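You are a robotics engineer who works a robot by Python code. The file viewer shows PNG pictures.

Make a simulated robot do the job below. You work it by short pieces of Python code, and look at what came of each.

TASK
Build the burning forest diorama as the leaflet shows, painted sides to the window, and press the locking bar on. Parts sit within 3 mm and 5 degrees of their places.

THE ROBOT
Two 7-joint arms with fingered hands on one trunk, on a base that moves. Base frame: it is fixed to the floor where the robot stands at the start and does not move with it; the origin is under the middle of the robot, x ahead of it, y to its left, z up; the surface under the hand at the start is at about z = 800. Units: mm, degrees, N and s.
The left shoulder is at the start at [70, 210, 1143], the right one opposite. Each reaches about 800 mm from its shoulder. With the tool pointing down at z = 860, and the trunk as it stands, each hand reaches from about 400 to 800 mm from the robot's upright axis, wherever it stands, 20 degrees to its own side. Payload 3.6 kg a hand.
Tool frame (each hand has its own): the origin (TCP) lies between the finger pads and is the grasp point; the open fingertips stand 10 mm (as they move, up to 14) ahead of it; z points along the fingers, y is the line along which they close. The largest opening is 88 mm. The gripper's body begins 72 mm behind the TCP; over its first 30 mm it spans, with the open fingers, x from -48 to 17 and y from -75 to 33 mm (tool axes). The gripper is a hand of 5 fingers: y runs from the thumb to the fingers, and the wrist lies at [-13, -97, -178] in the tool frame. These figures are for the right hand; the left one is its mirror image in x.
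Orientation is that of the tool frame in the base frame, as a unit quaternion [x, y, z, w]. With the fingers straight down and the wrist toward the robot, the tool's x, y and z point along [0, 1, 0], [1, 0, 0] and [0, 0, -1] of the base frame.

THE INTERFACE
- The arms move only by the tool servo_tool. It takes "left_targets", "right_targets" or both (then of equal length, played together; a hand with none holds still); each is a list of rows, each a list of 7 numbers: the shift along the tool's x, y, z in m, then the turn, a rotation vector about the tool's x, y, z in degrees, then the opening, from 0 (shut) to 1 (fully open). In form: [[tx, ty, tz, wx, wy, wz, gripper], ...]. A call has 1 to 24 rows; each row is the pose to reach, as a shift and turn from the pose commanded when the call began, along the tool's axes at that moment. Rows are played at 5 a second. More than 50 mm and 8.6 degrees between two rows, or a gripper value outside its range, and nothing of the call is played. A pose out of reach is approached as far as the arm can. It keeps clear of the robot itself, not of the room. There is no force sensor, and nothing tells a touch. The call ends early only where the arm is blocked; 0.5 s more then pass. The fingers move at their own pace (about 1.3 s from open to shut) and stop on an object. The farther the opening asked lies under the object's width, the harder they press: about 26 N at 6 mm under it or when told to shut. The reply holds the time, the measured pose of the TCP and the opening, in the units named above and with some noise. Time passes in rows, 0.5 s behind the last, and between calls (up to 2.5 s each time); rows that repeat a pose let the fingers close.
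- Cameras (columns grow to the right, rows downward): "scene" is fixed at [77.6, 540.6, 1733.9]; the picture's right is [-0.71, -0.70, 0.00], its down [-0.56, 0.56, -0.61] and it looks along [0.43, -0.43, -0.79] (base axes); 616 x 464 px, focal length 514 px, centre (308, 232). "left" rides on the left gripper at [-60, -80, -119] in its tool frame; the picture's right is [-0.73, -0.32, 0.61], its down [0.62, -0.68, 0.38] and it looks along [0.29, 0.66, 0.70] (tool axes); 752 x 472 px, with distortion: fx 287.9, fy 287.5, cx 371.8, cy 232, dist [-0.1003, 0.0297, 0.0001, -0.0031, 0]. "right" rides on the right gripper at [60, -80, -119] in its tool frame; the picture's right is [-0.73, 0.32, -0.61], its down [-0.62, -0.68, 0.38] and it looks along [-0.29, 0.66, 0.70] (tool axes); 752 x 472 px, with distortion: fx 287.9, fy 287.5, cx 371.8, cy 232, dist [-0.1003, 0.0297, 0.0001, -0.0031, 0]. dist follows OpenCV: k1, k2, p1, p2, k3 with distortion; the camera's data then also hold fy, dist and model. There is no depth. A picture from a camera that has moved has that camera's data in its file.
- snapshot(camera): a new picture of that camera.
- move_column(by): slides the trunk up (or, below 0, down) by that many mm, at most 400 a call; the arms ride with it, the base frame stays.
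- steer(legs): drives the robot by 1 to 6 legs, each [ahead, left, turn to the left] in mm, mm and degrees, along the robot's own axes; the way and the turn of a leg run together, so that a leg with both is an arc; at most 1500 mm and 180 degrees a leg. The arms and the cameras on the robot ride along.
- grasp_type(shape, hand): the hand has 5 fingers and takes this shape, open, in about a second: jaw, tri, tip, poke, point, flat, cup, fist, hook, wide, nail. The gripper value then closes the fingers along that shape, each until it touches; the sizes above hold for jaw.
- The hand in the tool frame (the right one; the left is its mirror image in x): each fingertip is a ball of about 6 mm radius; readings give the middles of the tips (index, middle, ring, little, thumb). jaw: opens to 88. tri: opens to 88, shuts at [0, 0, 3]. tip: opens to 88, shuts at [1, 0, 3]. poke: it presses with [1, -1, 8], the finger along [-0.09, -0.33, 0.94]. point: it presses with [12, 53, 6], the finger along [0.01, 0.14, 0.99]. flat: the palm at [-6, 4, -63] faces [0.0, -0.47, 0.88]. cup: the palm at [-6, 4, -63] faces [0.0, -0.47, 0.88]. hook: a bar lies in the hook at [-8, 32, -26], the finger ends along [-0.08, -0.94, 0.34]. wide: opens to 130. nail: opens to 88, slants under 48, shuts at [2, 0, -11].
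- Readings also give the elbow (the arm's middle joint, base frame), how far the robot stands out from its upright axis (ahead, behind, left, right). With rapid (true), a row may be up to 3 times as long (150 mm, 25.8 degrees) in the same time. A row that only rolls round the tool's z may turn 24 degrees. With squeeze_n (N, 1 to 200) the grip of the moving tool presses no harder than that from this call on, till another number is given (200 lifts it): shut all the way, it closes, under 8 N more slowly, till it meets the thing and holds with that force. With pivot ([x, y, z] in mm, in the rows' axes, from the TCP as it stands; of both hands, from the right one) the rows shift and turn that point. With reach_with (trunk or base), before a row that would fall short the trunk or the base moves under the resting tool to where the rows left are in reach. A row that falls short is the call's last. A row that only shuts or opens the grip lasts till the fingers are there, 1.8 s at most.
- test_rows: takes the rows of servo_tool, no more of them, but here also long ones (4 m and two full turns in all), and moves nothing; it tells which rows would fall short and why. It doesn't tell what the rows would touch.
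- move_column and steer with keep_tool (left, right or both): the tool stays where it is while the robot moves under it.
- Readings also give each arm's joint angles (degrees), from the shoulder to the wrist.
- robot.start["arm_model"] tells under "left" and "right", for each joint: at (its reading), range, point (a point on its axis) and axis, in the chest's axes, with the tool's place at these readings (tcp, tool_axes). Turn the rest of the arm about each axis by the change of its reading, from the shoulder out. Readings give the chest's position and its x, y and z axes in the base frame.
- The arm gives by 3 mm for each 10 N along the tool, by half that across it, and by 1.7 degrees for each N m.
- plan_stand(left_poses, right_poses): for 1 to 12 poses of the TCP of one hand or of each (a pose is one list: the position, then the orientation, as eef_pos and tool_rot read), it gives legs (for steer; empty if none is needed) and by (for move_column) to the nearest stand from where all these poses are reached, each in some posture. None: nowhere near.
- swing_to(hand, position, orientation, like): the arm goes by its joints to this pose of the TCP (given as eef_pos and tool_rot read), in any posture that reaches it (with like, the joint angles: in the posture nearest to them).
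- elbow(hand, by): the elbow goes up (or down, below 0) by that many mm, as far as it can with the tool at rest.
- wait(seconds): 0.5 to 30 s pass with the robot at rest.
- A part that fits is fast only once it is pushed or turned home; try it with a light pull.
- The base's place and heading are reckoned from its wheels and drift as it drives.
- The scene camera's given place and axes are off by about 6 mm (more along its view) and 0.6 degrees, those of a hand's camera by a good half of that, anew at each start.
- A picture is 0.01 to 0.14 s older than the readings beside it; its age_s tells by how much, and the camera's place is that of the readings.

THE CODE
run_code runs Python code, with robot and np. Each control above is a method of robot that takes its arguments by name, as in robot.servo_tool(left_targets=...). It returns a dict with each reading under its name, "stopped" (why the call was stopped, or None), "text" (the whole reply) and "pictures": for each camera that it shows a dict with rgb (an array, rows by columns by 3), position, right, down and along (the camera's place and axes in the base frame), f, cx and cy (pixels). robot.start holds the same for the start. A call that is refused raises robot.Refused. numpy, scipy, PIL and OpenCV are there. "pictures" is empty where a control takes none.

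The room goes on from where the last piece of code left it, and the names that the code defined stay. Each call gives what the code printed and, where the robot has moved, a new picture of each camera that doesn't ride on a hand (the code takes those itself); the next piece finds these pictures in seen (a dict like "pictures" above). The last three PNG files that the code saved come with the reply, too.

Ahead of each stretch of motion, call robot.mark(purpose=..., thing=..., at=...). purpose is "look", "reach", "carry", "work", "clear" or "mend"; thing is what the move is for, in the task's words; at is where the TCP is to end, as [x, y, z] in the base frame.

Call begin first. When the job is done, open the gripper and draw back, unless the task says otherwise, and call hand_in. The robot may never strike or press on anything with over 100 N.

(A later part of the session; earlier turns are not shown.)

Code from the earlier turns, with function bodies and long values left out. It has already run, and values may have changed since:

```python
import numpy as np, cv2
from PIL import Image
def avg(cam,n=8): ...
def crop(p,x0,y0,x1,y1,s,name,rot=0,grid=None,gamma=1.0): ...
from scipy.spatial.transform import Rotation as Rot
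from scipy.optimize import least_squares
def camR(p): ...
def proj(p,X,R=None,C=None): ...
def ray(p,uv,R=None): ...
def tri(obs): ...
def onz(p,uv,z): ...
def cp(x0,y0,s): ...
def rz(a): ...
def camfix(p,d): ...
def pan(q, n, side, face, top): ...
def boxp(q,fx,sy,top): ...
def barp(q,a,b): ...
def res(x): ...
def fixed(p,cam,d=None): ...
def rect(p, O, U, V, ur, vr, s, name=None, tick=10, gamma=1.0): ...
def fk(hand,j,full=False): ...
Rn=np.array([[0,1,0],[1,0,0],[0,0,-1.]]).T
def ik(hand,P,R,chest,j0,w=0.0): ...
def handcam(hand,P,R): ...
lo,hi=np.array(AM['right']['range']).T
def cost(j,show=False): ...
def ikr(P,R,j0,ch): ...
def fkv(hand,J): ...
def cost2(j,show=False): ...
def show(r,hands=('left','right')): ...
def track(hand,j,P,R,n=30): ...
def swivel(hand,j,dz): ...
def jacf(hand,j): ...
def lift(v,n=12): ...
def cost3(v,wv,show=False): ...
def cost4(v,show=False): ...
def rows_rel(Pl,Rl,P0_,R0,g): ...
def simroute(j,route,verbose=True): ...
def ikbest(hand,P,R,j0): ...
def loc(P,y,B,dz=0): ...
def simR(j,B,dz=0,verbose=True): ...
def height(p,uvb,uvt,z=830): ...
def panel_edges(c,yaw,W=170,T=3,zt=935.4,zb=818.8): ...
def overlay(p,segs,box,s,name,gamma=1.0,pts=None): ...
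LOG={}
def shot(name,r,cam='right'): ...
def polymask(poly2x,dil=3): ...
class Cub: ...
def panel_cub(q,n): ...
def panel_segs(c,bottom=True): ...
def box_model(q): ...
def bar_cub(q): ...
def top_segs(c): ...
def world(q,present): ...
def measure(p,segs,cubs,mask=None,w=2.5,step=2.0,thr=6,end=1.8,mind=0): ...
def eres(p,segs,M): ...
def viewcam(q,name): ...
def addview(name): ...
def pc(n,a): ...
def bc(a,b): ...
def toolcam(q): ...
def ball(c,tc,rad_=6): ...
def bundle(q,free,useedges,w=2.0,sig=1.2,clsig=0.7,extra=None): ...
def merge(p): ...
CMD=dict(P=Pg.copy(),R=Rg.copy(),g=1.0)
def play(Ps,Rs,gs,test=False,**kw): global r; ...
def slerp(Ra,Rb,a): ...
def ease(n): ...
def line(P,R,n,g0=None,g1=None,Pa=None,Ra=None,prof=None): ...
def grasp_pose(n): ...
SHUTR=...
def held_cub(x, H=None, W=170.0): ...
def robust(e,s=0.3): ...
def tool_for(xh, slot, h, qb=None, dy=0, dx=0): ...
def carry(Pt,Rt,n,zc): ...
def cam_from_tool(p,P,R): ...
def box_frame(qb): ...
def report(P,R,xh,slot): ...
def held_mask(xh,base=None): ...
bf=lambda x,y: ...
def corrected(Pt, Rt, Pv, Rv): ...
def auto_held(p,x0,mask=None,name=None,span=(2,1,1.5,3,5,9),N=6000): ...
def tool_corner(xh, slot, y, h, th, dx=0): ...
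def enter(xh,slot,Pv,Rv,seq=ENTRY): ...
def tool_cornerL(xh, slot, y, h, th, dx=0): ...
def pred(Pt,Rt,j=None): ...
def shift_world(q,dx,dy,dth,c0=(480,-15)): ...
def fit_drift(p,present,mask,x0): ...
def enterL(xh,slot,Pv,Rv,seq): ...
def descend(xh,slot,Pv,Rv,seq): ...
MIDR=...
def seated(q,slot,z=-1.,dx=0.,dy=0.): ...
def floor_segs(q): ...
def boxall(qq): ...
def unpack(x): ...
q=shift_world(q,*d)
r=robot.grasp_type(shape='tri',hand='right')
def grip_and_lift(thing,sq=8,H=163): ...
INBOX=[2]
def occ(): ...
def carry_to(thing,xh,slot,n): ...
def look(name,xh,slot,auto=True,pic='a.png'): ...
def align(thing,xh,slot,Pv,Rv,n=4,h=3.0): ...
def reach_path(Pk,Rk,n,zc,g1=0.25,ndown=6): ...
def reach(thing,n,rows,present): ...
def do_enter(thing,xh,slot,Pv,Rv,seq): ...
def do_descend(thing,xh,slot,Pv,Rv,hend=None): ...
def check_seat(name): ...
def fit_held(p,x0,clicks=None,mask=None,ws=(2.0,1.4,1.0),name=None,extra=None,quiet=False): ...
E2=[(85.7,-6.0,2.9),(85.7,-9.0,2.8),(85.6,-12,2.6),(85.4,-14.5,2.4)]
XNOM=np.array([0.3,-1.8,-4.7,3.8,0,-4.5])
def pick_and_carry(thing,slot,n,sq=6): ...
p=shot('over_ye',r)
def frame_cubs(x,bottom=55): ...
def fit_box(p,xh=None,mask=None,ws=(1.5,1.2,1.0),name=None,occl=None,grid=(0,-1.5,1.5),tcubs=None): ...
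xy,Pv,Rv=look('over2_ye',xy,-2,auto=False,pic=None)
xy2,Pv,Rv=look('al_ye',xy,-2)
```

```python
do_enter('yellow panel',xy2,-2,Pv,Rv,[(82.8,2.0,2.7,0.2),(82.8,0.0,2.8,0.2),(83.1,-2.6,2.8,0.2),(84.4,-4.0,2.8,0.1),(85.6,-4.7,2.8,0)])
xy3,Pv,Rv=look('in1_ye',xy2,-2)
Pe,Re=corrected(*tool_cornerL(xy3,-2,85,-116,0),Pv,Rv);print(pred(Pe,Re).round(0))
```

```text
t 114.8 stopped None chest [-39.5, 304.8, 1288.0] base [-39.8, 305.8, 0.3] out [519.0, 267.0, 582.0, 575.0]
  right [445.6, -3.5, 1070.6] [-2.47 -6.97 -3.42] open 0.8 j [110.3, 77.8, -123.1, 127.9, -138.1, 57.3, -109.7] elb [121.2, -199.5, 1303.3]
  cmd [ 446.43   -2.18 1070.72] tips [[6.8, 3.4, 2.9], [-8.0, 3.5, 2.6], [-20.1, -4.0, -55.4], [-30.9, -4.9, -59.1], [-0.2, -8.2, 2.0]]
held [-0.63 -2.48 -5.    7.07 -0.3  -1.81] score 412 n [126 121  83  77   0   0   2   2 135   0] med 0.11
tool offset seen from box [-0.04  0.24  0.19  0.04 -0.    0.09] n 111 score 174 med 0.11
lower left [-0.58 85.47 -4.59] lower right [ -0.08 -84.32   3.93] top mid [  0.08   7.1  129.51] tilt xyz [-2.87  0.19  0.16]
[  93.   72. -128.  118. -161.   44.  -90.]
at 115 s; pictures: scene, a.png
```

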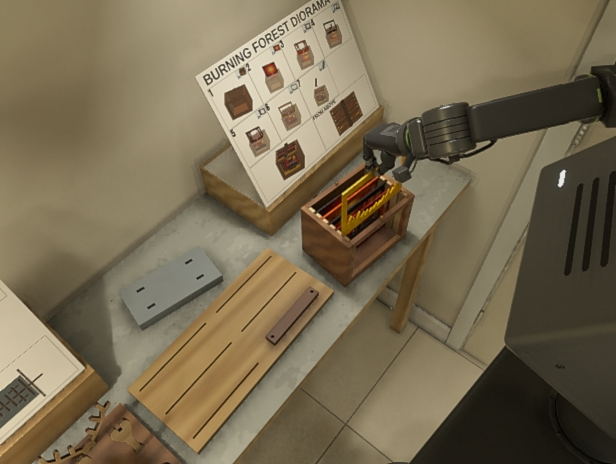

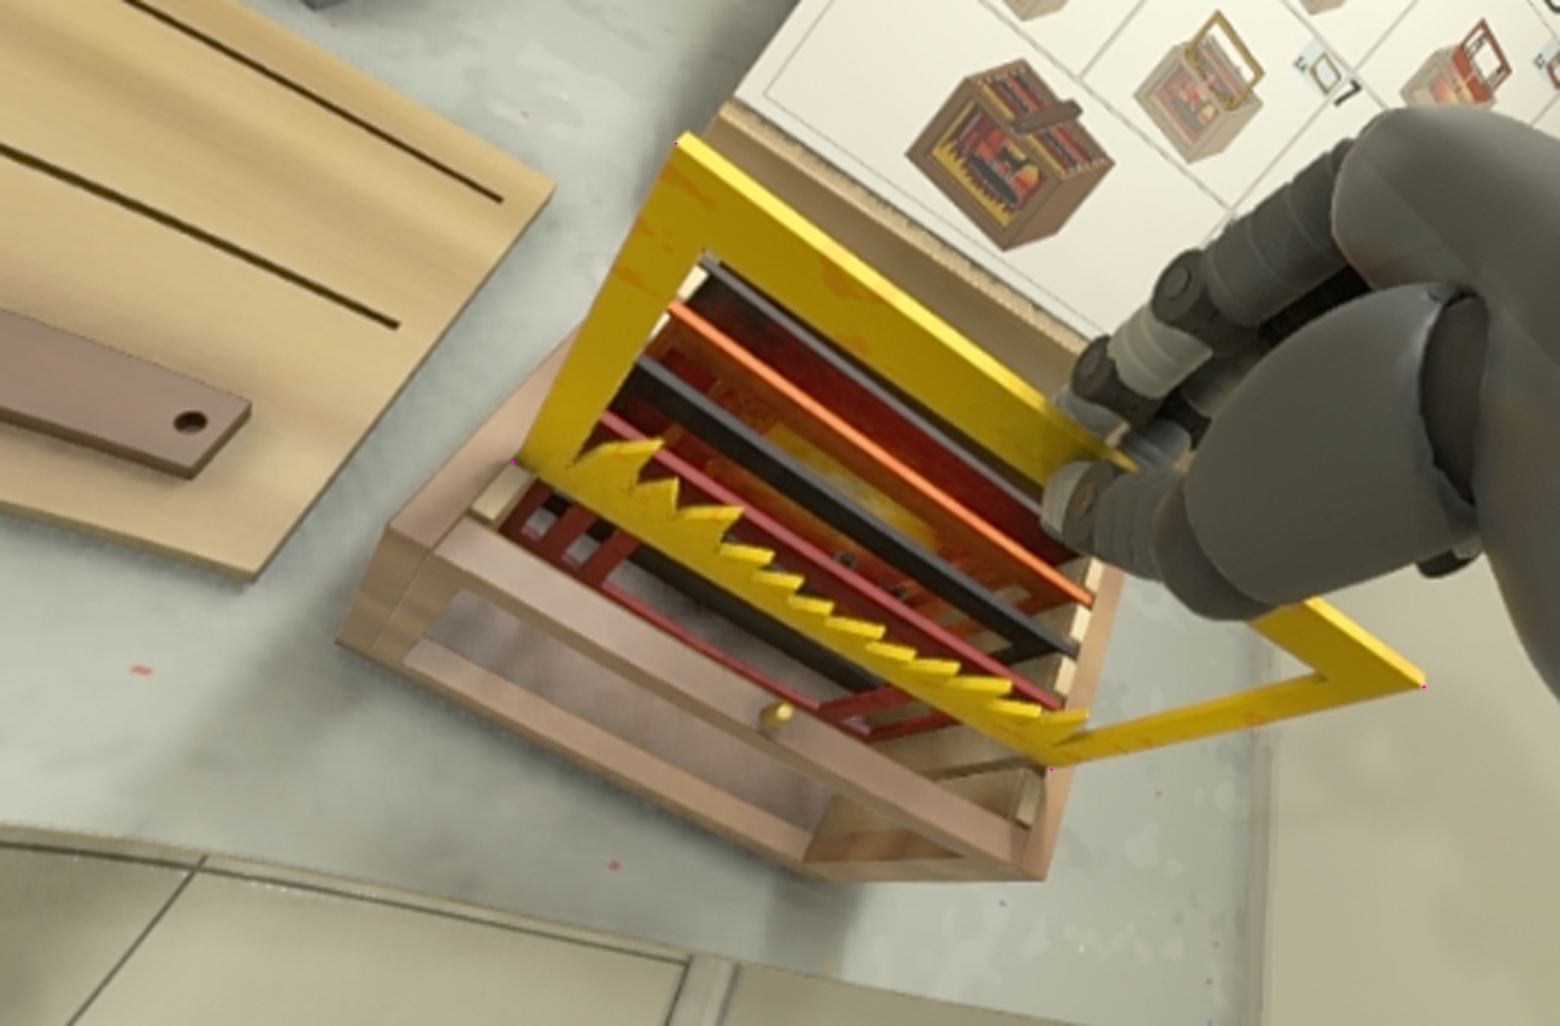

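```python
do_enter('yellow panel',xy3,-2,Pv,Rv,E2)
xy4,Pv,Rv=look('in2_ye',xy3,-2)
print(xy4, r['right_joint angles'])
```

```text
t 116.0 stopped None chest [-39.5, 304.7, 1288.0] base [-39.8, 305.8, 0.3] out [519.0, 267.0, 582.0, 575.0]
  right [446.1, -4.5, 1060.5] [-2.38 -7.54 -3.42] open 0.8 j [108.6, 77.6, -123.6, 127.6, -140.9, 56.1, -107.9] elb [121.2, -197.5, 1300.9]
  cmd [ 446.32   -3.32 1060.17] tips [[6.8, 3.4, 2.9], [-8.0, 3.5, 2.6], [-20.1, -4.0, -55.4], [-30.9, -4.9, -59.1], [-0.2, -8.2, 2.0]]
held [-0.62 -2.43 -5.01  7.55 -0.39 -1.79] score 409 n [127 121  82  76   0   0   2   2 136   0] med 0.11
tool offset seen from box [0.09 0.04 0.57 0.03 0.01 0.07] n 113 score 167 med 0.12
lower left [  0.07  84.96 -14.38] lower right [  0.37 -84.83  -5.94] top mid [  0.49   6.52 119.68] tilt xyz [-2.85  0.12  0.1 ]
[-0.62 -2.43 -5.01  7.55 -0.39 -1.79] [108.6, 77.6, -123.6, 127.6, -140.9, 56.1, -107.9]
at 116 s; pictures: scene, a.png
```

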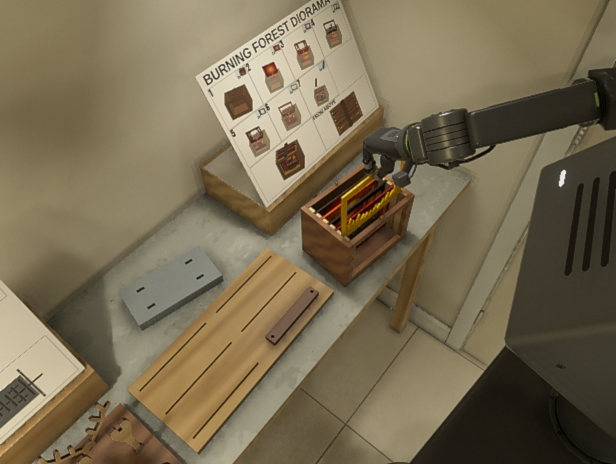

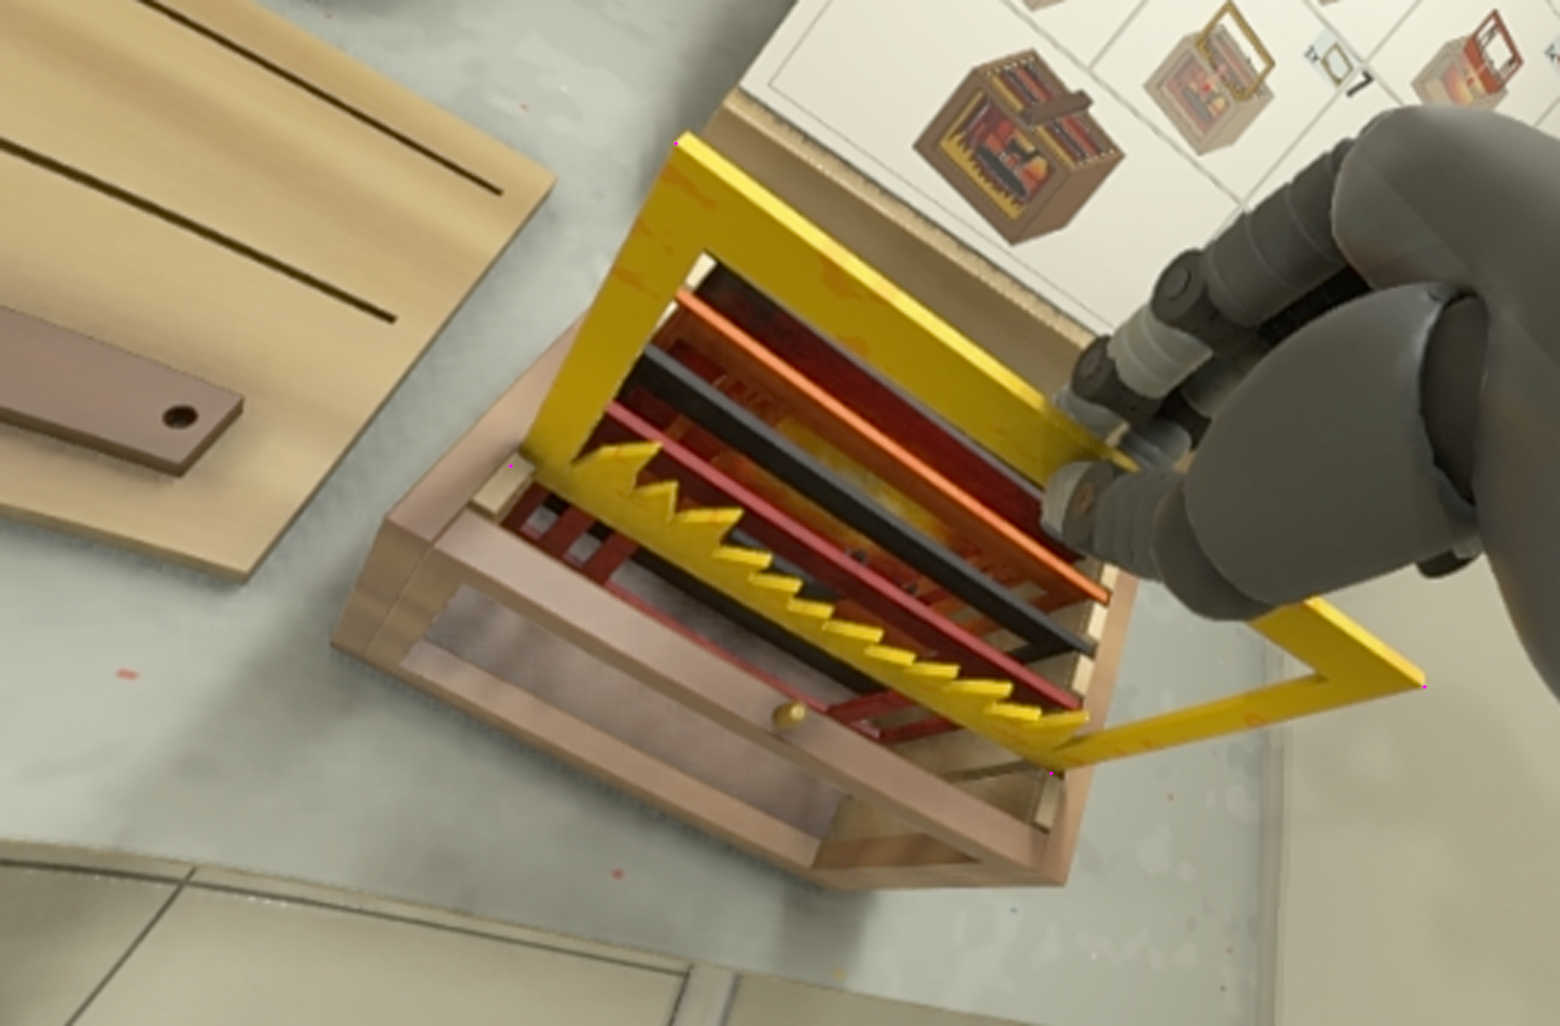

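```python
hend=-130+6+3-xy4[2]
path=descend(xy4,-2,Pv,Rv,[(-13,1.6),(-16.5,0.7),(-22,0.2),(-31,0),(-44,0),(-60,0),(-77,0),(-92,0),(hend+11,0),(hend+3.5,0),(hend,0)])
print(hend, path[0][-1], pred(path[0][-1],path[1][-1]).round(1))
play(*path,test=True)
print(robot.test_rows(right_targets=rows_rel(path[0],path[1],CMD['P'],CMD['R'],path[2]))['text'][:600])
```

```text
-115.99133788473632 [445.6   -9.61 954.53] [  92.6   72.5 -127.6  118.4 -162.4   44.2  -89.2]
every row is in reach
every row is in reach
right fingertips at the last pose, as now bent (base frame): [[449.0, -4.0, 951.0], [449.0, -19.0, 951.0], [433.0, -32.0, 1008.0], [430.0, -42.0, 1011.0], [438.0, -10.0, 951.0]]
at 116 s; pictures: scene
```

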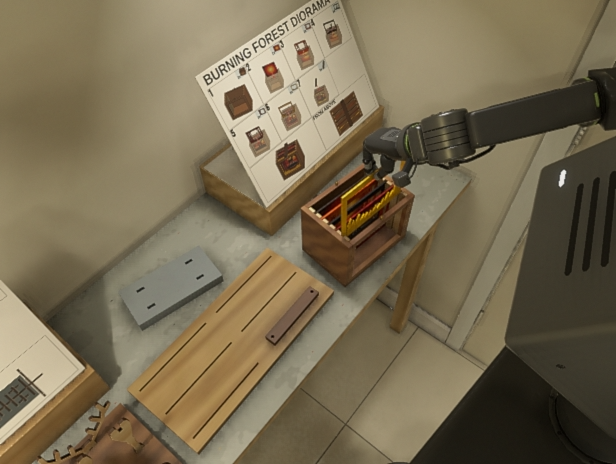

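```python
robot.mark(purpose='carry',thing='yellow panel down its slot',at=path[0][-1].round(1).tolist())
play(path[0]+[path[0][-1]],path[1]+[path[1][-1]],path[2]+[0.12])
INBOX.append(-2)
check_seat('rel_ye')
```

```text
t 119.6 stopped None chest [-39.5, 304.8, 1287.9] base [-39.8, 305.8, 0.3] out [525.0, 267.0, 582.0, 568.0]
  right [445.8, -11.1, 953.0] [ 0.59 -7.45 -4.1 ] open 11.2 j [87.5, 73.4, -121.7, 118.3, -161.8, 44.8, -91.3] elb [142.0, -190.7, 1268.2]
  cmd [445.6   -9.61 954.53] tips [[6.9, 10.9, 4.0], [-7.3, 11.6, 2.7], [-20.4, -5.9, -46.5], [-30.6, -7.6, -53.6], [0.3, -12.1, 2.5]]
tool offset seen from box [ 0.7   0.61  0.32 -0.12 -0.09  0.03] n 304 score 306 med 0.19
at 120 s; pictures: scene, a.png
```

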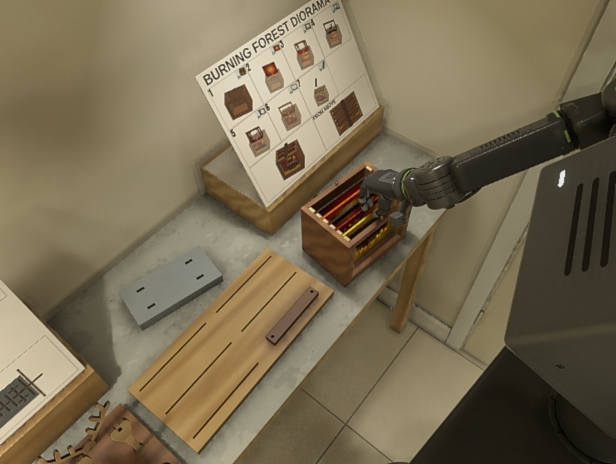

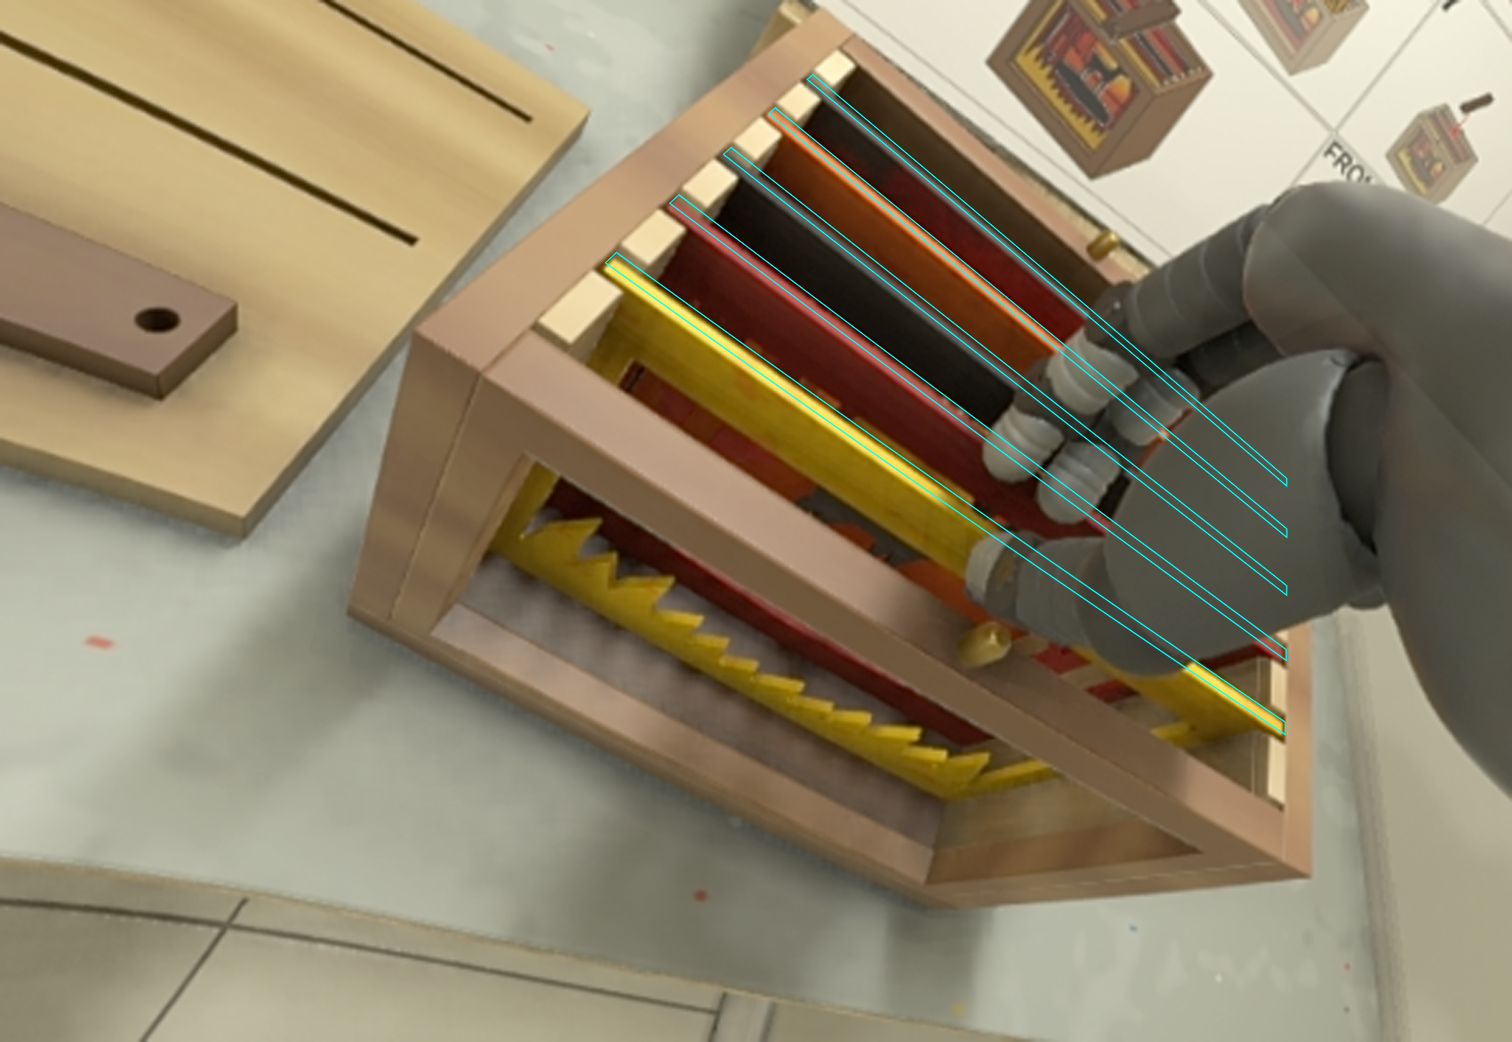

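```python
O,Rb=box_frame(q)
PV={}
tiles=[]
for nm,inb in [('rel_or',[2,1]),('rel_bk',[2,1,0]),('rel_red',[2,1,0,-1]),('rel_ye',[2,1,0,-1,-2])]:
    p=LOG[nm];P_,R_=fit_box(p,None,mask=MIDR,occl=[seated(q,s,0) for s in inb],grid=(0,1,-1));PV[nm]=cam_from_tool(p,P_,R_)
    row=[]
    for a in (-1,1):
        c=proj(PV[nm],O+Rb@[a*62,0,4])[0].round().astype(int)
        x0,y0=c-22
        im=overlay(PV[nm],[],(x0,y0,x0+44,y0+44),8,None,gamma=0.7,pts=proj(PV[nm],[O+Rb@[a*62,0,h] for h in (0,4,8)]))
        row.append(im)
    tiles.append(np.vstack(row))
Image.fromarray(np.hstack(tiles)).save('a.png')
```

```text
tool offset seen from box [ 0.16 -0.15 -0.98 -0.11 -0.12 -0.05] n 603 score 506 med 0.17
tool offset seen from box [ 0.73  0.1  -1.03 -0.1  -0.17  0.01] n 516 score 455 med 0.15
tool offset seen from box [ 0.62  0.09 -0.73 -0.13 -0.17  0.06] n 387 score 352 med 0.18
tool offset seen from box [ 0.7   0.61  0.32 -0.12 -0.09  0.03] n 304 score 306 med 0.19
Traceback (most recent call last):
  File "code84", line 13, in <module>
    Image.fromarray(np.hstack(tiles)).save('a.png')
                    ~~~~~~~~~^^^^^^^
ValueError: all the input array dimensions except for the concatenation axis must match exactly, but along dimension 0, the array at index 0 has size 544 and the array at index 1 has size 704
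at 120 s; pictures: none, as the robot has not moved
```

```python
def zoomat(p,X,half,s,pts=None,segs=[],gamma=0.7):
    c=proj(p,X)[0].round().astype(int);x0,y0=c-half
    x0=int(np.clip(x0,0,p['rgb'].shape[1]-2*half));y0=int(np.clip(y0,0,p['rgb'].shape[0]-2*half))
    return overlay(p,segs,(x0,y0,x0+2*half,y0+2*half),s,None,gamma=gamma,pts=None if pts is None else proj(p,pts))
tiles=[np.vstack([zoomat(PV[nm],O+Rb@[a*62,0,4],22,8,[O+Rb@[a*62,0,h] for h in (0,4,8)]) for a in (-1,1)]) for nm in PV]
Image.fromarray(np.hstack(tiles)).save('a.png')
```

```text
at 120 s; pictures: a.png
```

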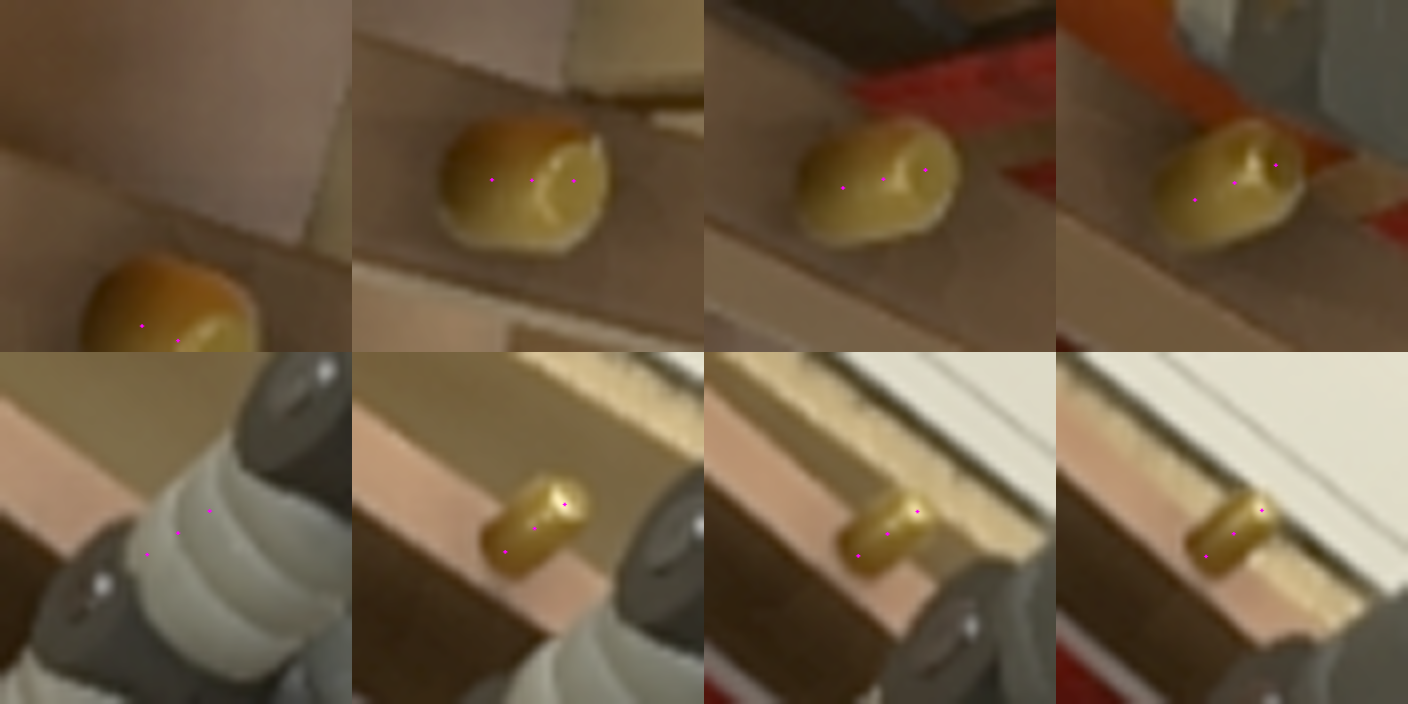

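```python
def circ(C,R,rad,n=24):
    a=np.linspace(0,2*np.pi,n+1);X=C+(R@np.stack([rad*np.cos(a),rad*np.sin(a),0*a])).T
    return [(X[i],X[i+1]) for i in range(n)]
def pin_segs(a,d=62.,rad=3.,top=2.0,H=8.,ch=1.5): 
    return circ(O+Rb@[a*d,0,0],Rb,rad)+circ(O+Rb@[a*d,0,H-ch],Rb,rad)+circ(O+Rb@[a*d,0,H],Rb,top)
tiles=[np.vstack([zoomat(PV[nm],O+Rb@[a*62,0,4],16,14,None,pin_segs(a)) for a in (-1,1)]) for nm in ['rel_bk','rel_red','rel_ye']]
Image.fromarray(np.hstack(tiles)).save('a.png')
bc=bar_cub(q)
best=[]
for nm,p in LOG.items():
    uv=proj(p,[bc.pt([0,b,1]) for b in (-1,1)]);D=(bc.c-p['position'])@camR(p)
    if (uv>8).all() and (uv[:,0]<744).all() and (uv[:,1]<464).all() and D[2]>0: best.append((np.linalg.norm(D).round(),nm,uv.round().tolist()))
for b in sorted(best)[:14]: print(b)
```

```text
(np.float64(229.0), 'pre_bk', [[327.0, 436.0], [144.0, 338.0]])
(np.float64(353.0), 'grip2_ye', [[489.0, 434.0], [406.0, 381.0]])
(np.float64(353.0), 'grip_ye', [[489.0, 434.0], [406.0, 381.0]])
(np.float64(353.0), 'pre_ye', [[488.0, 438.0], [405.0, 385.0]])
at 120 s; pictures: a.png
```

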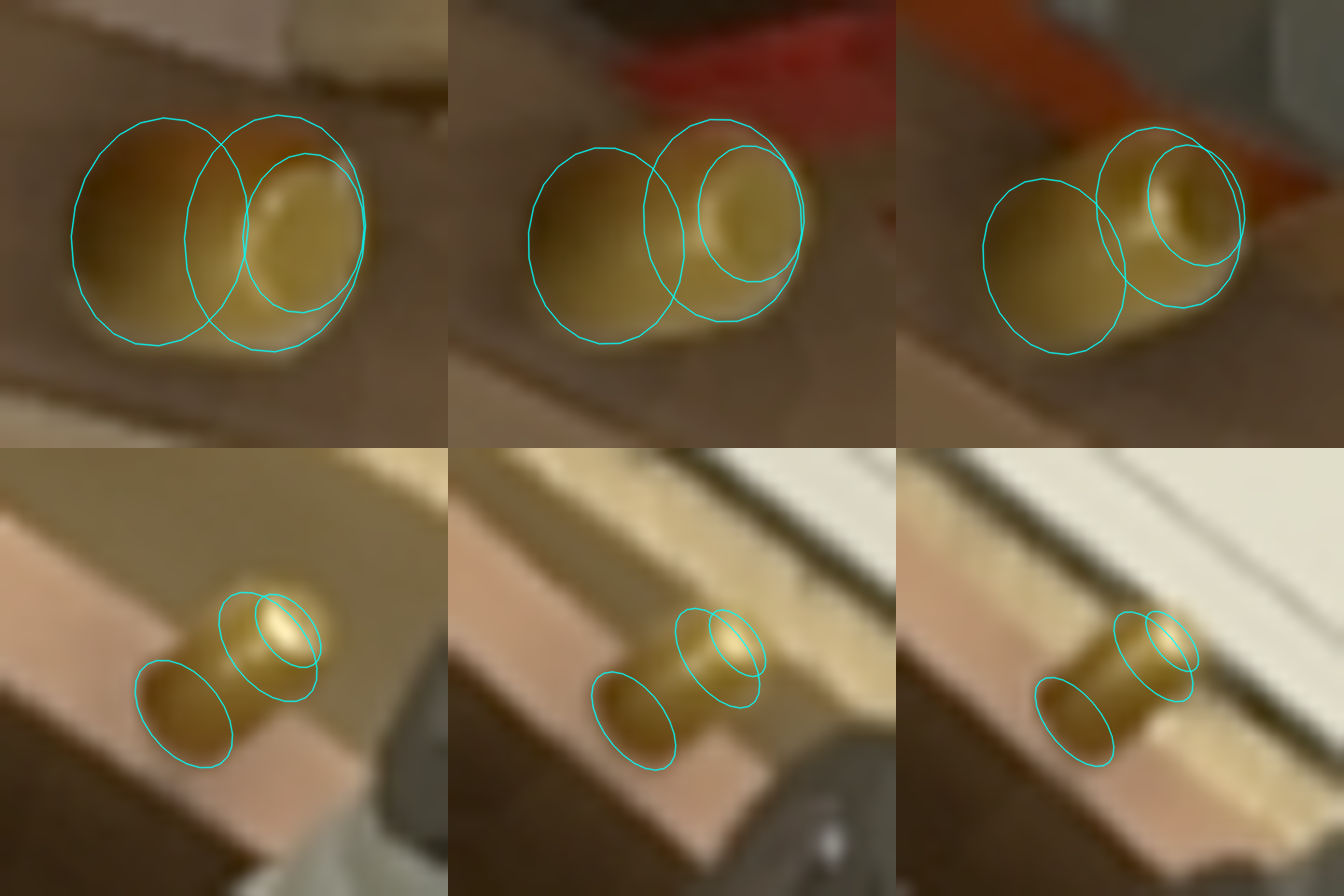

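```python
def cub_segs(c):
    s=[]
    for z in (1,-1):
        s+=[(c.pt([-1,-1,z]),c.pt([1,-1,z])),(c.pt([1,-1,z]),c.pt([1,1,z])),(c.pt([1,1,z]),c.pt([-1,1,z])),(c.pt([-1,1,z]),c.pt([-1,-1,z]))]
    return s+[(c.pt([a,b,1]),c.pt([a,b,-1])) for a in (-1,1) for b in (-1,1)]
crop(LOG['pre_bk'],110,300,370,472,5,'a.png',gamma=0.8)
overlay(PV['rel_ye'],cub_segs(bc),(0,150,110,260),10,'b.png',gamma=0.8)
s=avg('scene');crop(s,250,275,340,360,12,'c.png')
```

```text
at 120 s; pictures: a.png, b.png, c.png
```

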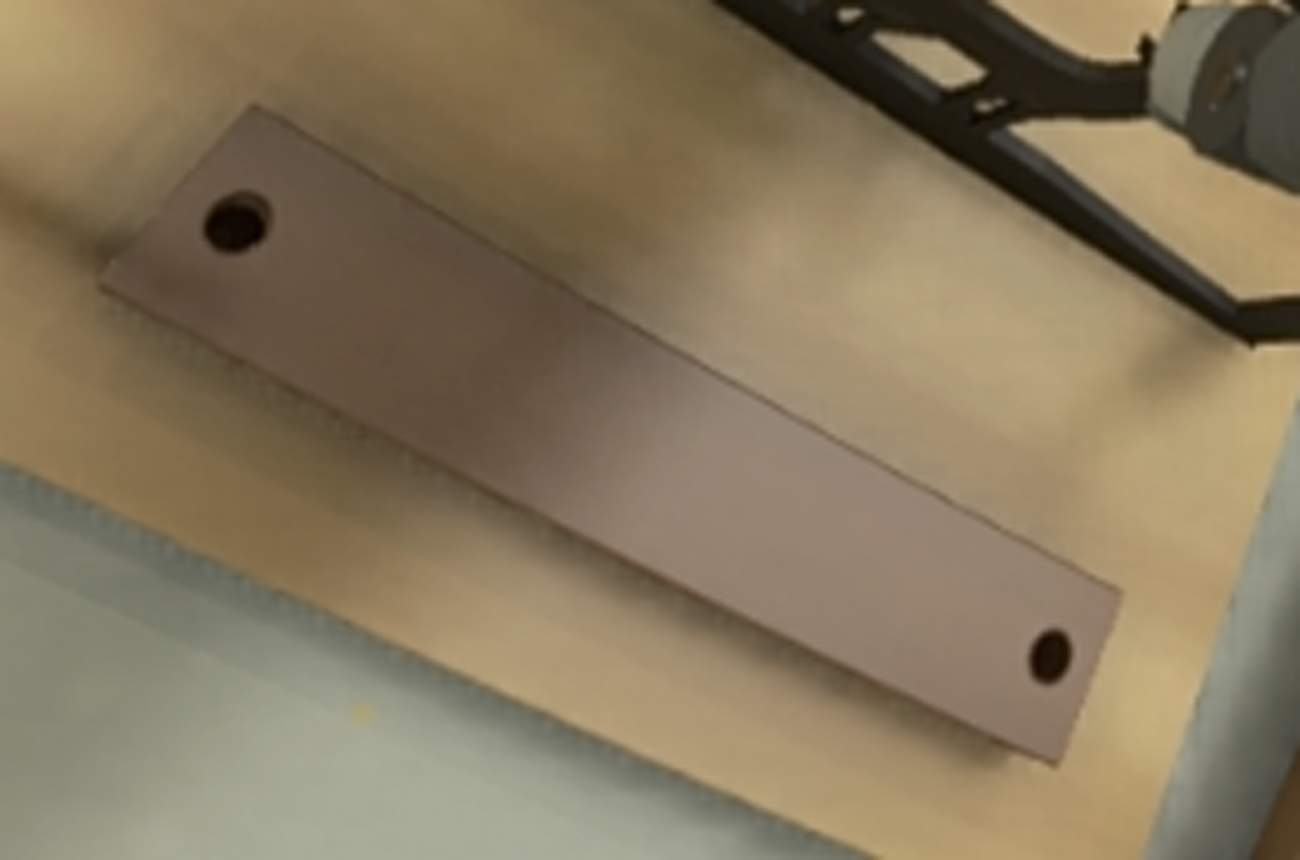

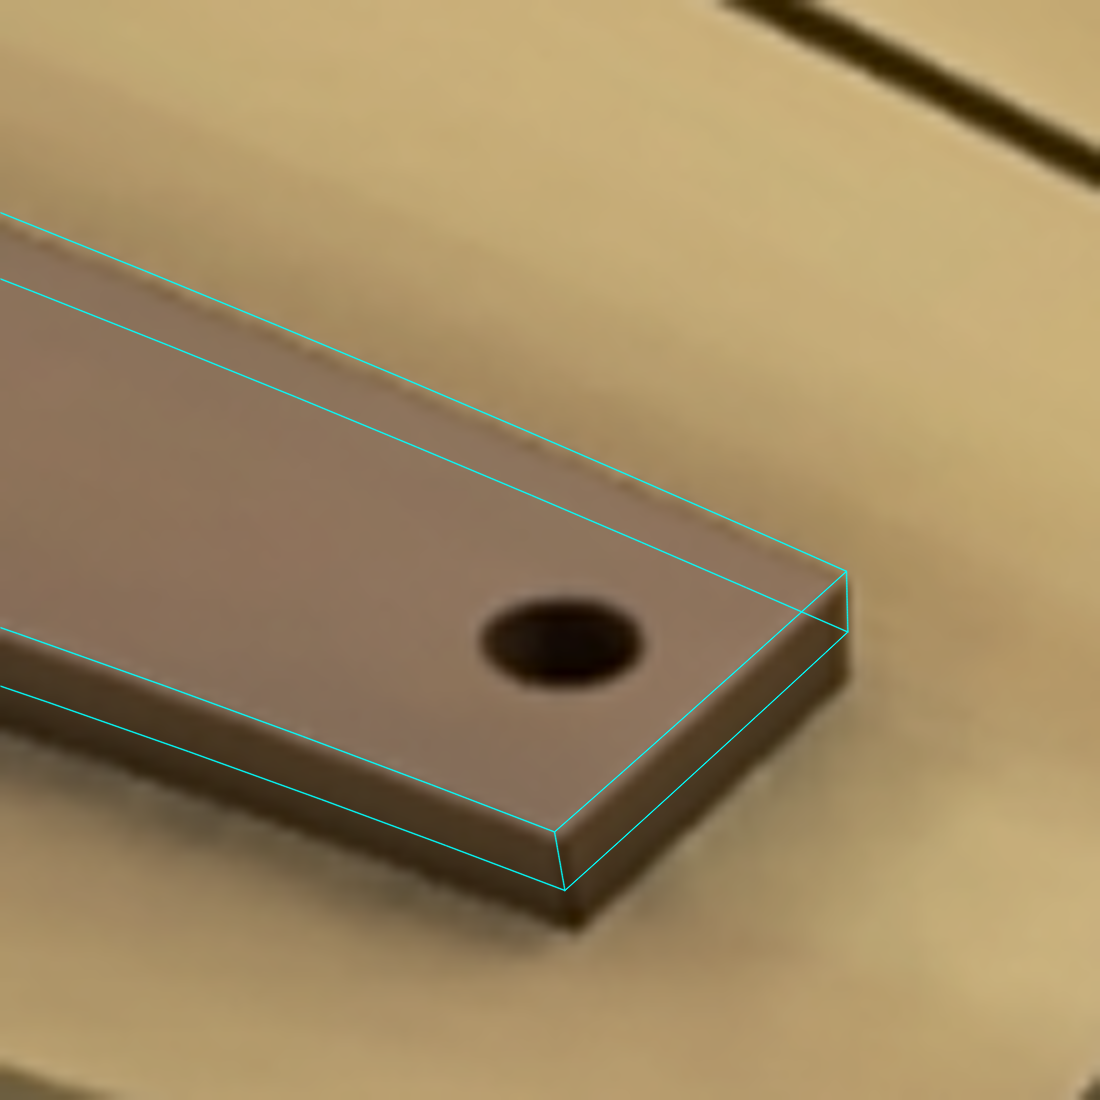

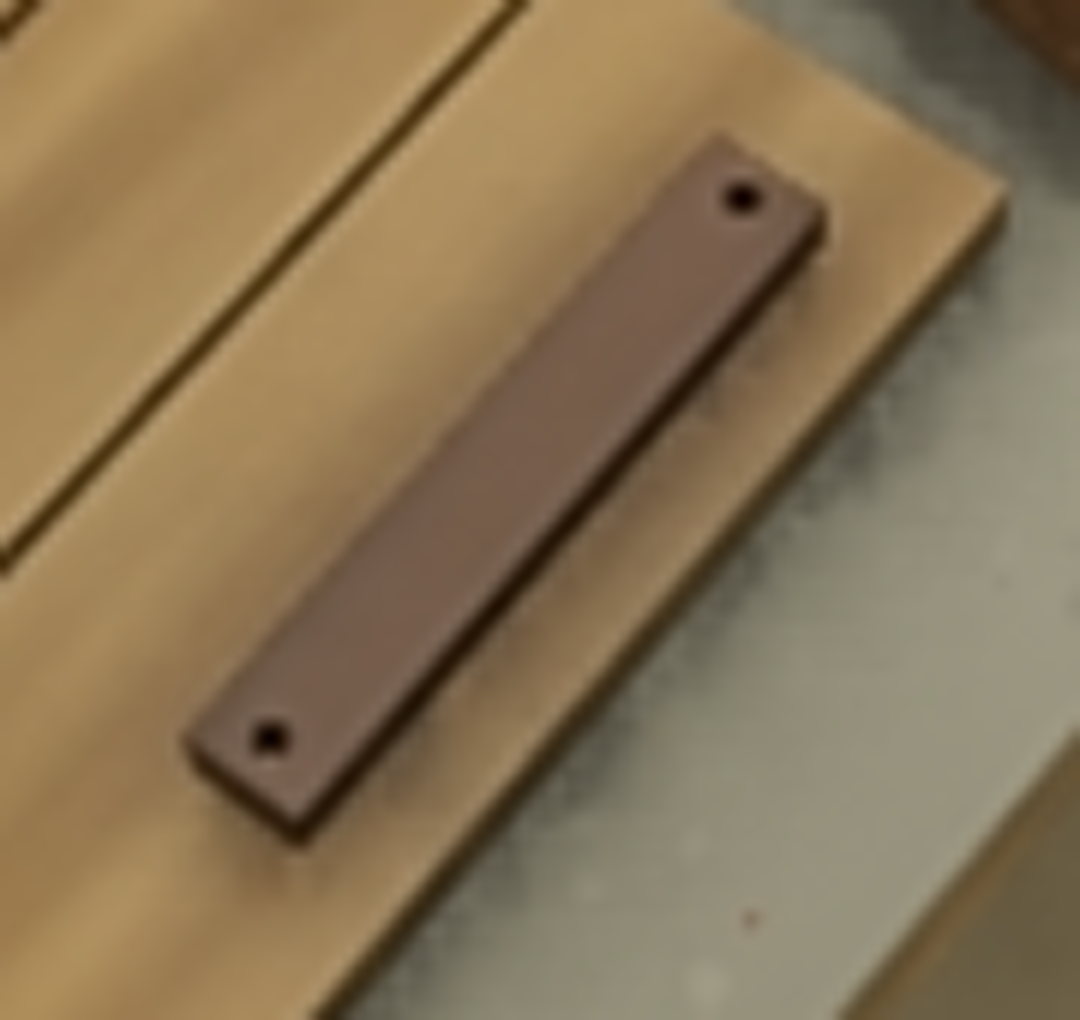

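```python
q['barT']=14.0
print(r['text'])
```

```text
t: 119.6
left_eef_pos: [386.1, 711.1, 1074.5]
left_tool_rot: [0.705, 0.71, -0.002, 0.0]
left_opening: 87.7
left_shape: jaw
left_fingertips: [[-4.5, 49.3, 2.1], [9.2, 49.4, 2.9], [22.7, 50.0, -0.5], [35.7, 49.1, -15.7], [-0.6, -50.8, 0.5]]
left_joint angles: [-36.3, 76.0, 36.9, 123.7, 64.0, -62.6, 27.9]
left_elbow: [9.3, 817.5, 1228.2]
right_eef_pos: [445.8, -11.1, 953.0]
right_tool_rot: [0.73, 0.68, 0.048, 0.044]
right_opening: 11.2
right_shape: tri
right_fingertips: [[6.9, 10.9, 4.0], [-7.3, 11.6, 2.7], [-20.4, -5.9, -46.5], [-30.6, -7.6, -53.6], [0.3, -12.1, 2.5]]
right_joint angles: [87.5, 73.4, -121.7, 118.3, -161.8, 44.8, -91.3]
right_elbow: [142.0, -190.7, 1268.2]
right joints allow a turn about the tool's z of: [300.0, -30.0]
trunk travel left (down, up): [-826.0, 114.0]
robot x, y, heading: [-39.8, 305.8, 0.3]
stands out: [525.0, 267.0, 582.0, 568.0]
chest position: [-39.5, 304.8, 1287.9]
chest axes: [[1.0, 0.0057, -0.0017], [-0.0057, 1.0, -0.0002], [0.0017, 0.0002, 1.0]]
at 120 s; pictures: none, as the robot has not moved
```

```python
j0=np.array(r['right_joint angles']);ch0=np.array(r['chest position'])
def inchest(P,R,ch,th): Rc=rz(th);return Rc.T@(np.array(P)-ch),Rc.T@R
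print(fk('right',j0)[0],inchest(CMD['P'],CMD['R'],ch0,0.3)[0])
Ppick=np.array([q['barx'],q['bary'],830.]);Rpick=rz(q['baryaw'])@Rn
Pput=O+[0,0,11.7];Rput=rz(q['byaw']-90)@Rn
mg=lambda J:np.minimum(J-lo,hi-J).min()
def elb(j,ch,th): return ch+rz(th)@fk('right',j,True)[2][3]
for dz in (0,-60,-120,-180):
  for dx,dy,th in [(0,0,0.3),(0,-60,0.3),(-50,0,0.3),(40,0,0.3),(0,60,0.3),(0,0,-20),(0,60,-20)]:
    ch=ch0+[dx,dy,dz]
    a=ikbest('right',*inchest(Ppick,Rpick,ch,th),j0)
    b=ikbest('right',*inchest(Pput,Rput,ch,th),a[0]+[0,0,0,0,0,0,60])
    print(dz,dx,dy,th,'pick',a[0].round(0),round(a[1],1),round(a[2]),'| put',b[0].round(0),round(b[1],1),round(b[2]),elb(b[0],ch,th).round())
```

```text
[ 480.43 -319.89 -332.88] [ 483.44 -316.95 -333.37]
0 0 0 0.3 pick [  69.   31. -118.   99. -163.   55.  -80.] 0.0 1 | put [ 104.   31. -142.   89.  -97.   77.  -30.] 0.0 4 [ 299.  -49. 1330.]
0 0 -60 0.3 pick [  73.   18. -124.   94. -158.   57.  -73.] 0.0 6 | put [ 104.   22. -143.   88.  -91.   76.  -26.] 0.0 4 [ 318.  -62. 1336.]
0 -50 0 0.3 pick [  69.   28. -115.   88. -157.   48.  -88.] 0.0 7 | put [  99.   26. -140.   73.  -94.   76.  -40.] 0.0 5 [ 263.  -23. 1310.]
0 40 0 0.3 pick [  87.   16. -147.  106. -164.   54.  -48.] 2.8 0 | put [ 107.   35. -145.  100. -100.   77.  -23.] 0.0 2 [ 327.  -66. 1340.]
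0 0 60 0.3 pick [  61.   43. -106.  101. -164.   51.  -93.] 2.9 0 | put [ 102.   40. -140.   87. -103.   77.  -37.] 0.0 4 [ 275.  -29. 1320.]
0 0 0 -20 pick [  69.    6. -118.   80. -153.   46.  -94.] 0.0 11 | put [  96.    0. -138.   62.  -89.   76.  -46.] 0.0 5 [ 246.   -6. 1299.]
0 0 60 -20 pick [  66.   16. -111.   83. -154.   44. -104.] 0.0 10 | put [  94.    8. -136.   61.  -95.   75.  -51.] 0.0 6 [ 233.   18. 1291.]
-60 0 0 0.3 pick [  76.   34. -116.  108. -156.   60.  -84.] 0.0 8 | put [ 114.   31. -146.   94.  -91.   78.  -33.] 0.0 1 [ 287.  -50. 1318.]
-60 0 -60 0.3 pick [  81.   21. -122.  104. -152.   61.  -75.] 0.0 12 | put [ 114.   21. -146.   93.  -84.   77.  -28.] 0.0 1 [ 305.  -62. 1326.]
-60 -50 0 0.3 pick [  76.   32. -113.   98. -150.   54.  -91.] 0.0 14 | put [ 109.   26. -144.   78.  -88.   78.  -42.] 0.0 3 [ 255.  -25. 1298.]
-60 40 0 0.3 pick [  77.   35. -121.  116. -160.   65.  -77.] 0.0 4 | put [ 117.   35. -147.  104.  -95.   80.  -27.] 0.0 0 [ 312.  -70. 1325.]
-60 0 60 0.3 pick [  66.   47. -104.  111. -158.   57.  -97.] 0.0 6 | put [ 114.   40. -145.   92.  -98.   78.  -40.] 0.0 2 [ 264.  -31. 1305.]
-60 0 0 -20 pick [  77.    9. -116.   90. -147.   51.  -96.] 0.0 17 | put [ 106.    0. -141.   68.  -82.   76.  -47.] 0.0 5 [ 240.   -5. 1290.]
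-60 0 60 -20 pick [  74.   19. -111.   93. -148.   49. -105.] 0.0 16 | put [ 104.    8. -139.   67.  -88.   76.  -52.] 0.0 5 [ 227.   17. 1282.]
-120 0 0 0.3 pick [  86.   37. -117.  116. -148.   63.  -85.] 0.0 16 | put [ 123.   32. -147.   96.  -87.   81.  -37.] 3.5 0 [ 268.  -54. 1295.]
-120 0 -60 0.3 pick [  90.   23. -121.  111. -144.   64.  -76.] 0.0 17 | put [ 123.   22. -147.   95.  -79.   80.  -33.] 0.0 0 [ 287.  -63. 1307.]
-120 -50 0 0.3 pick [  84.   35. -112.  105. -143.   58.  -94.] 0.0 21 | put [ 118.   25. -147.   81.  -82.   80.  -46.] 0.0 0 [ 241.  -23. 1280.]
-120 40 0 0.3 pick [  88.   37. -122.  124. -152.   67.  -77.] 0.0 12 | put [ 126.   37. -147.  106.  -90.   81.  -32.] 15.9 0 [ 291.  -77. 1297.]
-120 0 60 0.3 pick [  78.   50. -108.  118. -150.   60.  -97.] 0.0 14 | put [ 123.   41. -147.   94.  -93.   81.  -44.] 7.3 0 [ 247.  -35. 1279.]
-120 0 0 -20 pick [  84.   11. -113.   97. -140.   56.  -98.] 0.0 24 | put [ 115.   -0. -143.   71.  -75.   77.  -51.] 0.0 4 [ 228.    2. 1275.]
-120 0 60 -20 pick [  82.   21. -110.  100. -141.   53. -106.] 0.0 23 | put [ 113.    7. -142.   70.  -81.   77.  -56.] 0.0 4 [ 217.   22. 1266.]
-180 0 0 0.3 pick [  97.   37. -118.  121. -138.   64.  -86.] 0.0 17 | put [ 131.   33. -147.   97.  -84.   81.  -42.] 27.6 0 [ 247.  -61. 1262.]
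-180 0 -60 0.3 pick [ 100.   24. -121.  116. -135.   64.  -77.] 0.0 17 | put [ 131.   23. -147.   97.  -75.   81.  -37.] 16.3 0 [ 262.  -70. 1280.]
-180 -50 0 0.3 pick [  93.   36. -113.  110. -134.   60.  -96.] 0.0 21 | put [ 125.   27. -147.   83.  -80.   81.  -49.] 17.7 0 [ 221.  -32. 1251.]
-180 40 0 0.3 pick [ 100.   37. -123.  129. -142.   67.  -78.] 0.0 14 | put [ 133.   37. -147.  107.  -86.   81.  -36.] 40.3 0 [ 271.  -78. 1265.]
-180 0 60 0.3 pick [  91.   51. -111.  124. -140.   62.  -98.] 0.0 19 | put [ 130.   42. -147.   94.  -90.   81.  -50.] 33.6 0 [ 229.  -39. 1241.]
-180 0 0 -20 pick [  93.   11. -112.  102. -131.   57.  -98.] 0.0 24 | put [ 123.   -1. -145.   71.  -68.   79.  -57.] 0.0 2 [ 214.   13. 1254.]
-180 0 60 -20 pick [  91.   22. -109.  105. -132.   55. -106.] 0.0 26 | put [ 121.    6. -144.   70.  -74.   78.  -61.] 0.0 3 [ 205.   33. 1245.]
at 120 s; pictures: none, as the robot has not moved
```

```python
rng=np.random.default_rng(0)
def allik(P,R,ch,th,N=14,hand='right'):
    out=[]
    for k in range(N):
        s=ikbest(hand,*inchest(P,R,ch,th),lo+(hi-lo)*rng.uniform(0.1,0.9,7))
        if s[1]<0.5 and not any(np.abs(s[0]-o[0]).max()<8 for o in out): out.append(s)
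    return sorted(out,key=lambda s:-s[2])
for dz in (0,-80,60):
  for yaw in (88,-92):
    ch=ch0+[0,0,dz]
    for s in allik(Pput,rz(yaw)@Rn,ch,0.3)[:3]: print(dz,yaw,s[0].round(0),round(s[2]),elb(s[0],ch,0.3).round())
for dz in (0,-80,60):
    ch=ch0+[0,0,dz]
    for s in allik(Ppick,Rpick,ch,0.3)[:3]: print(dz,'pick',s[0].round(0),round(s[2]),elb(s[0],ch,0.3).round())
```

```text
0 88 [  82.   56. -107.   69.  -45.   62.   87.] 19 [ 223. -143. 1251.]
0 88 [ 75.  56. -95.  69. -52.  65.  90.] 16 [ 217. -145. 1234.]
0 88 [ 70.  56. -87.  69. 123. -67. -88.] 14 [ 213. -145. 1222.]
0 -92 [ 104.   31. -142.   89.  -97.   77.  -30.] 4 [ 299.  -49. 1330.]
0 -92 [ 104.   31. -142.   89.   83.  -77.  150.] 4 [ 299.  -50. 1329.]
-80 88 [  94.   59. -110.   75.  -45.   67.   94.] 14 [ 211. -156. 1210.]
-80 88 [  91.   60. -106.   75.  133.  -68.  -85.] 13 [ 209. -157. 1204.]
-80 88 [-61. 137.  20.  75.  -5.  57.  71.] 5 [ 244. -110. 1294.]
-80 -92 [ 117.   31. -147.   95.   91.  -79.  146.] 0 [ 281.  -50. 1312.]
-80 -92 [ 117.   31. -147.   95.  -89.   79.  -34.] 0 [ 281.  -50. 1312.]
60 88 [  70.   51. -100.   60.  -46.   61.   81.] 20 [ 231. -126. 1271.]
60 88 [ 61.  51. -83.  60. 122. -66. -95.] 15 [ 220. -127. 1248.]
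60 88 [ 90.   5. 142.  60.  81.  78.  29.] 3 [ 333.   50. 1324.]
60 -92 [  92.   30. -138.   81. -103.   75.  -29.] 6 [ 305.  -44. 1338.]
60 -92 [ 96. -23. 147.  81.   1.  28. -74.] 0 [ 318.  199. 1357.]
0 pick [ 53.  35. -96.  99.  14. -59.  82.] 22 [ 242.  -58. 1124.]
0 pick [ 43.  35. -83.  99.  12. -61.  73.] 20 [ 215.  -57. 1094.]
0 pick [ 29.  31. -64.  99.   9. -63.  59.] 18 [ 175.  -44. 1054.]
-80 pick [  70.   38. -105.  111.   25.  -65.   87.] 16 [ 270.  -73. 1112.]
-80 pick [  79.   35. -116.  111. -154.   61.  -84.] 10 [ 288.  -62. 1145.]
-80 pick [ 43.  38. -73. 111.  19. -73.  66.] 8 [ 215.  -71. 1025.]
60 pick [  59.   28. -114.   87.   11.  -50.   99.] 31 [ 267.  -24. 1192.]
60 pick [ 36.  30. -80.  87.   6. -53.  72.] 28 [ 199.  -35. 1125.]
60 pick [  4.   6. -24.  87.  -5. -53.  21.] 28 [  79.   74. 1044.]
at 120 s; pictures: none, as the robot has not moved
```

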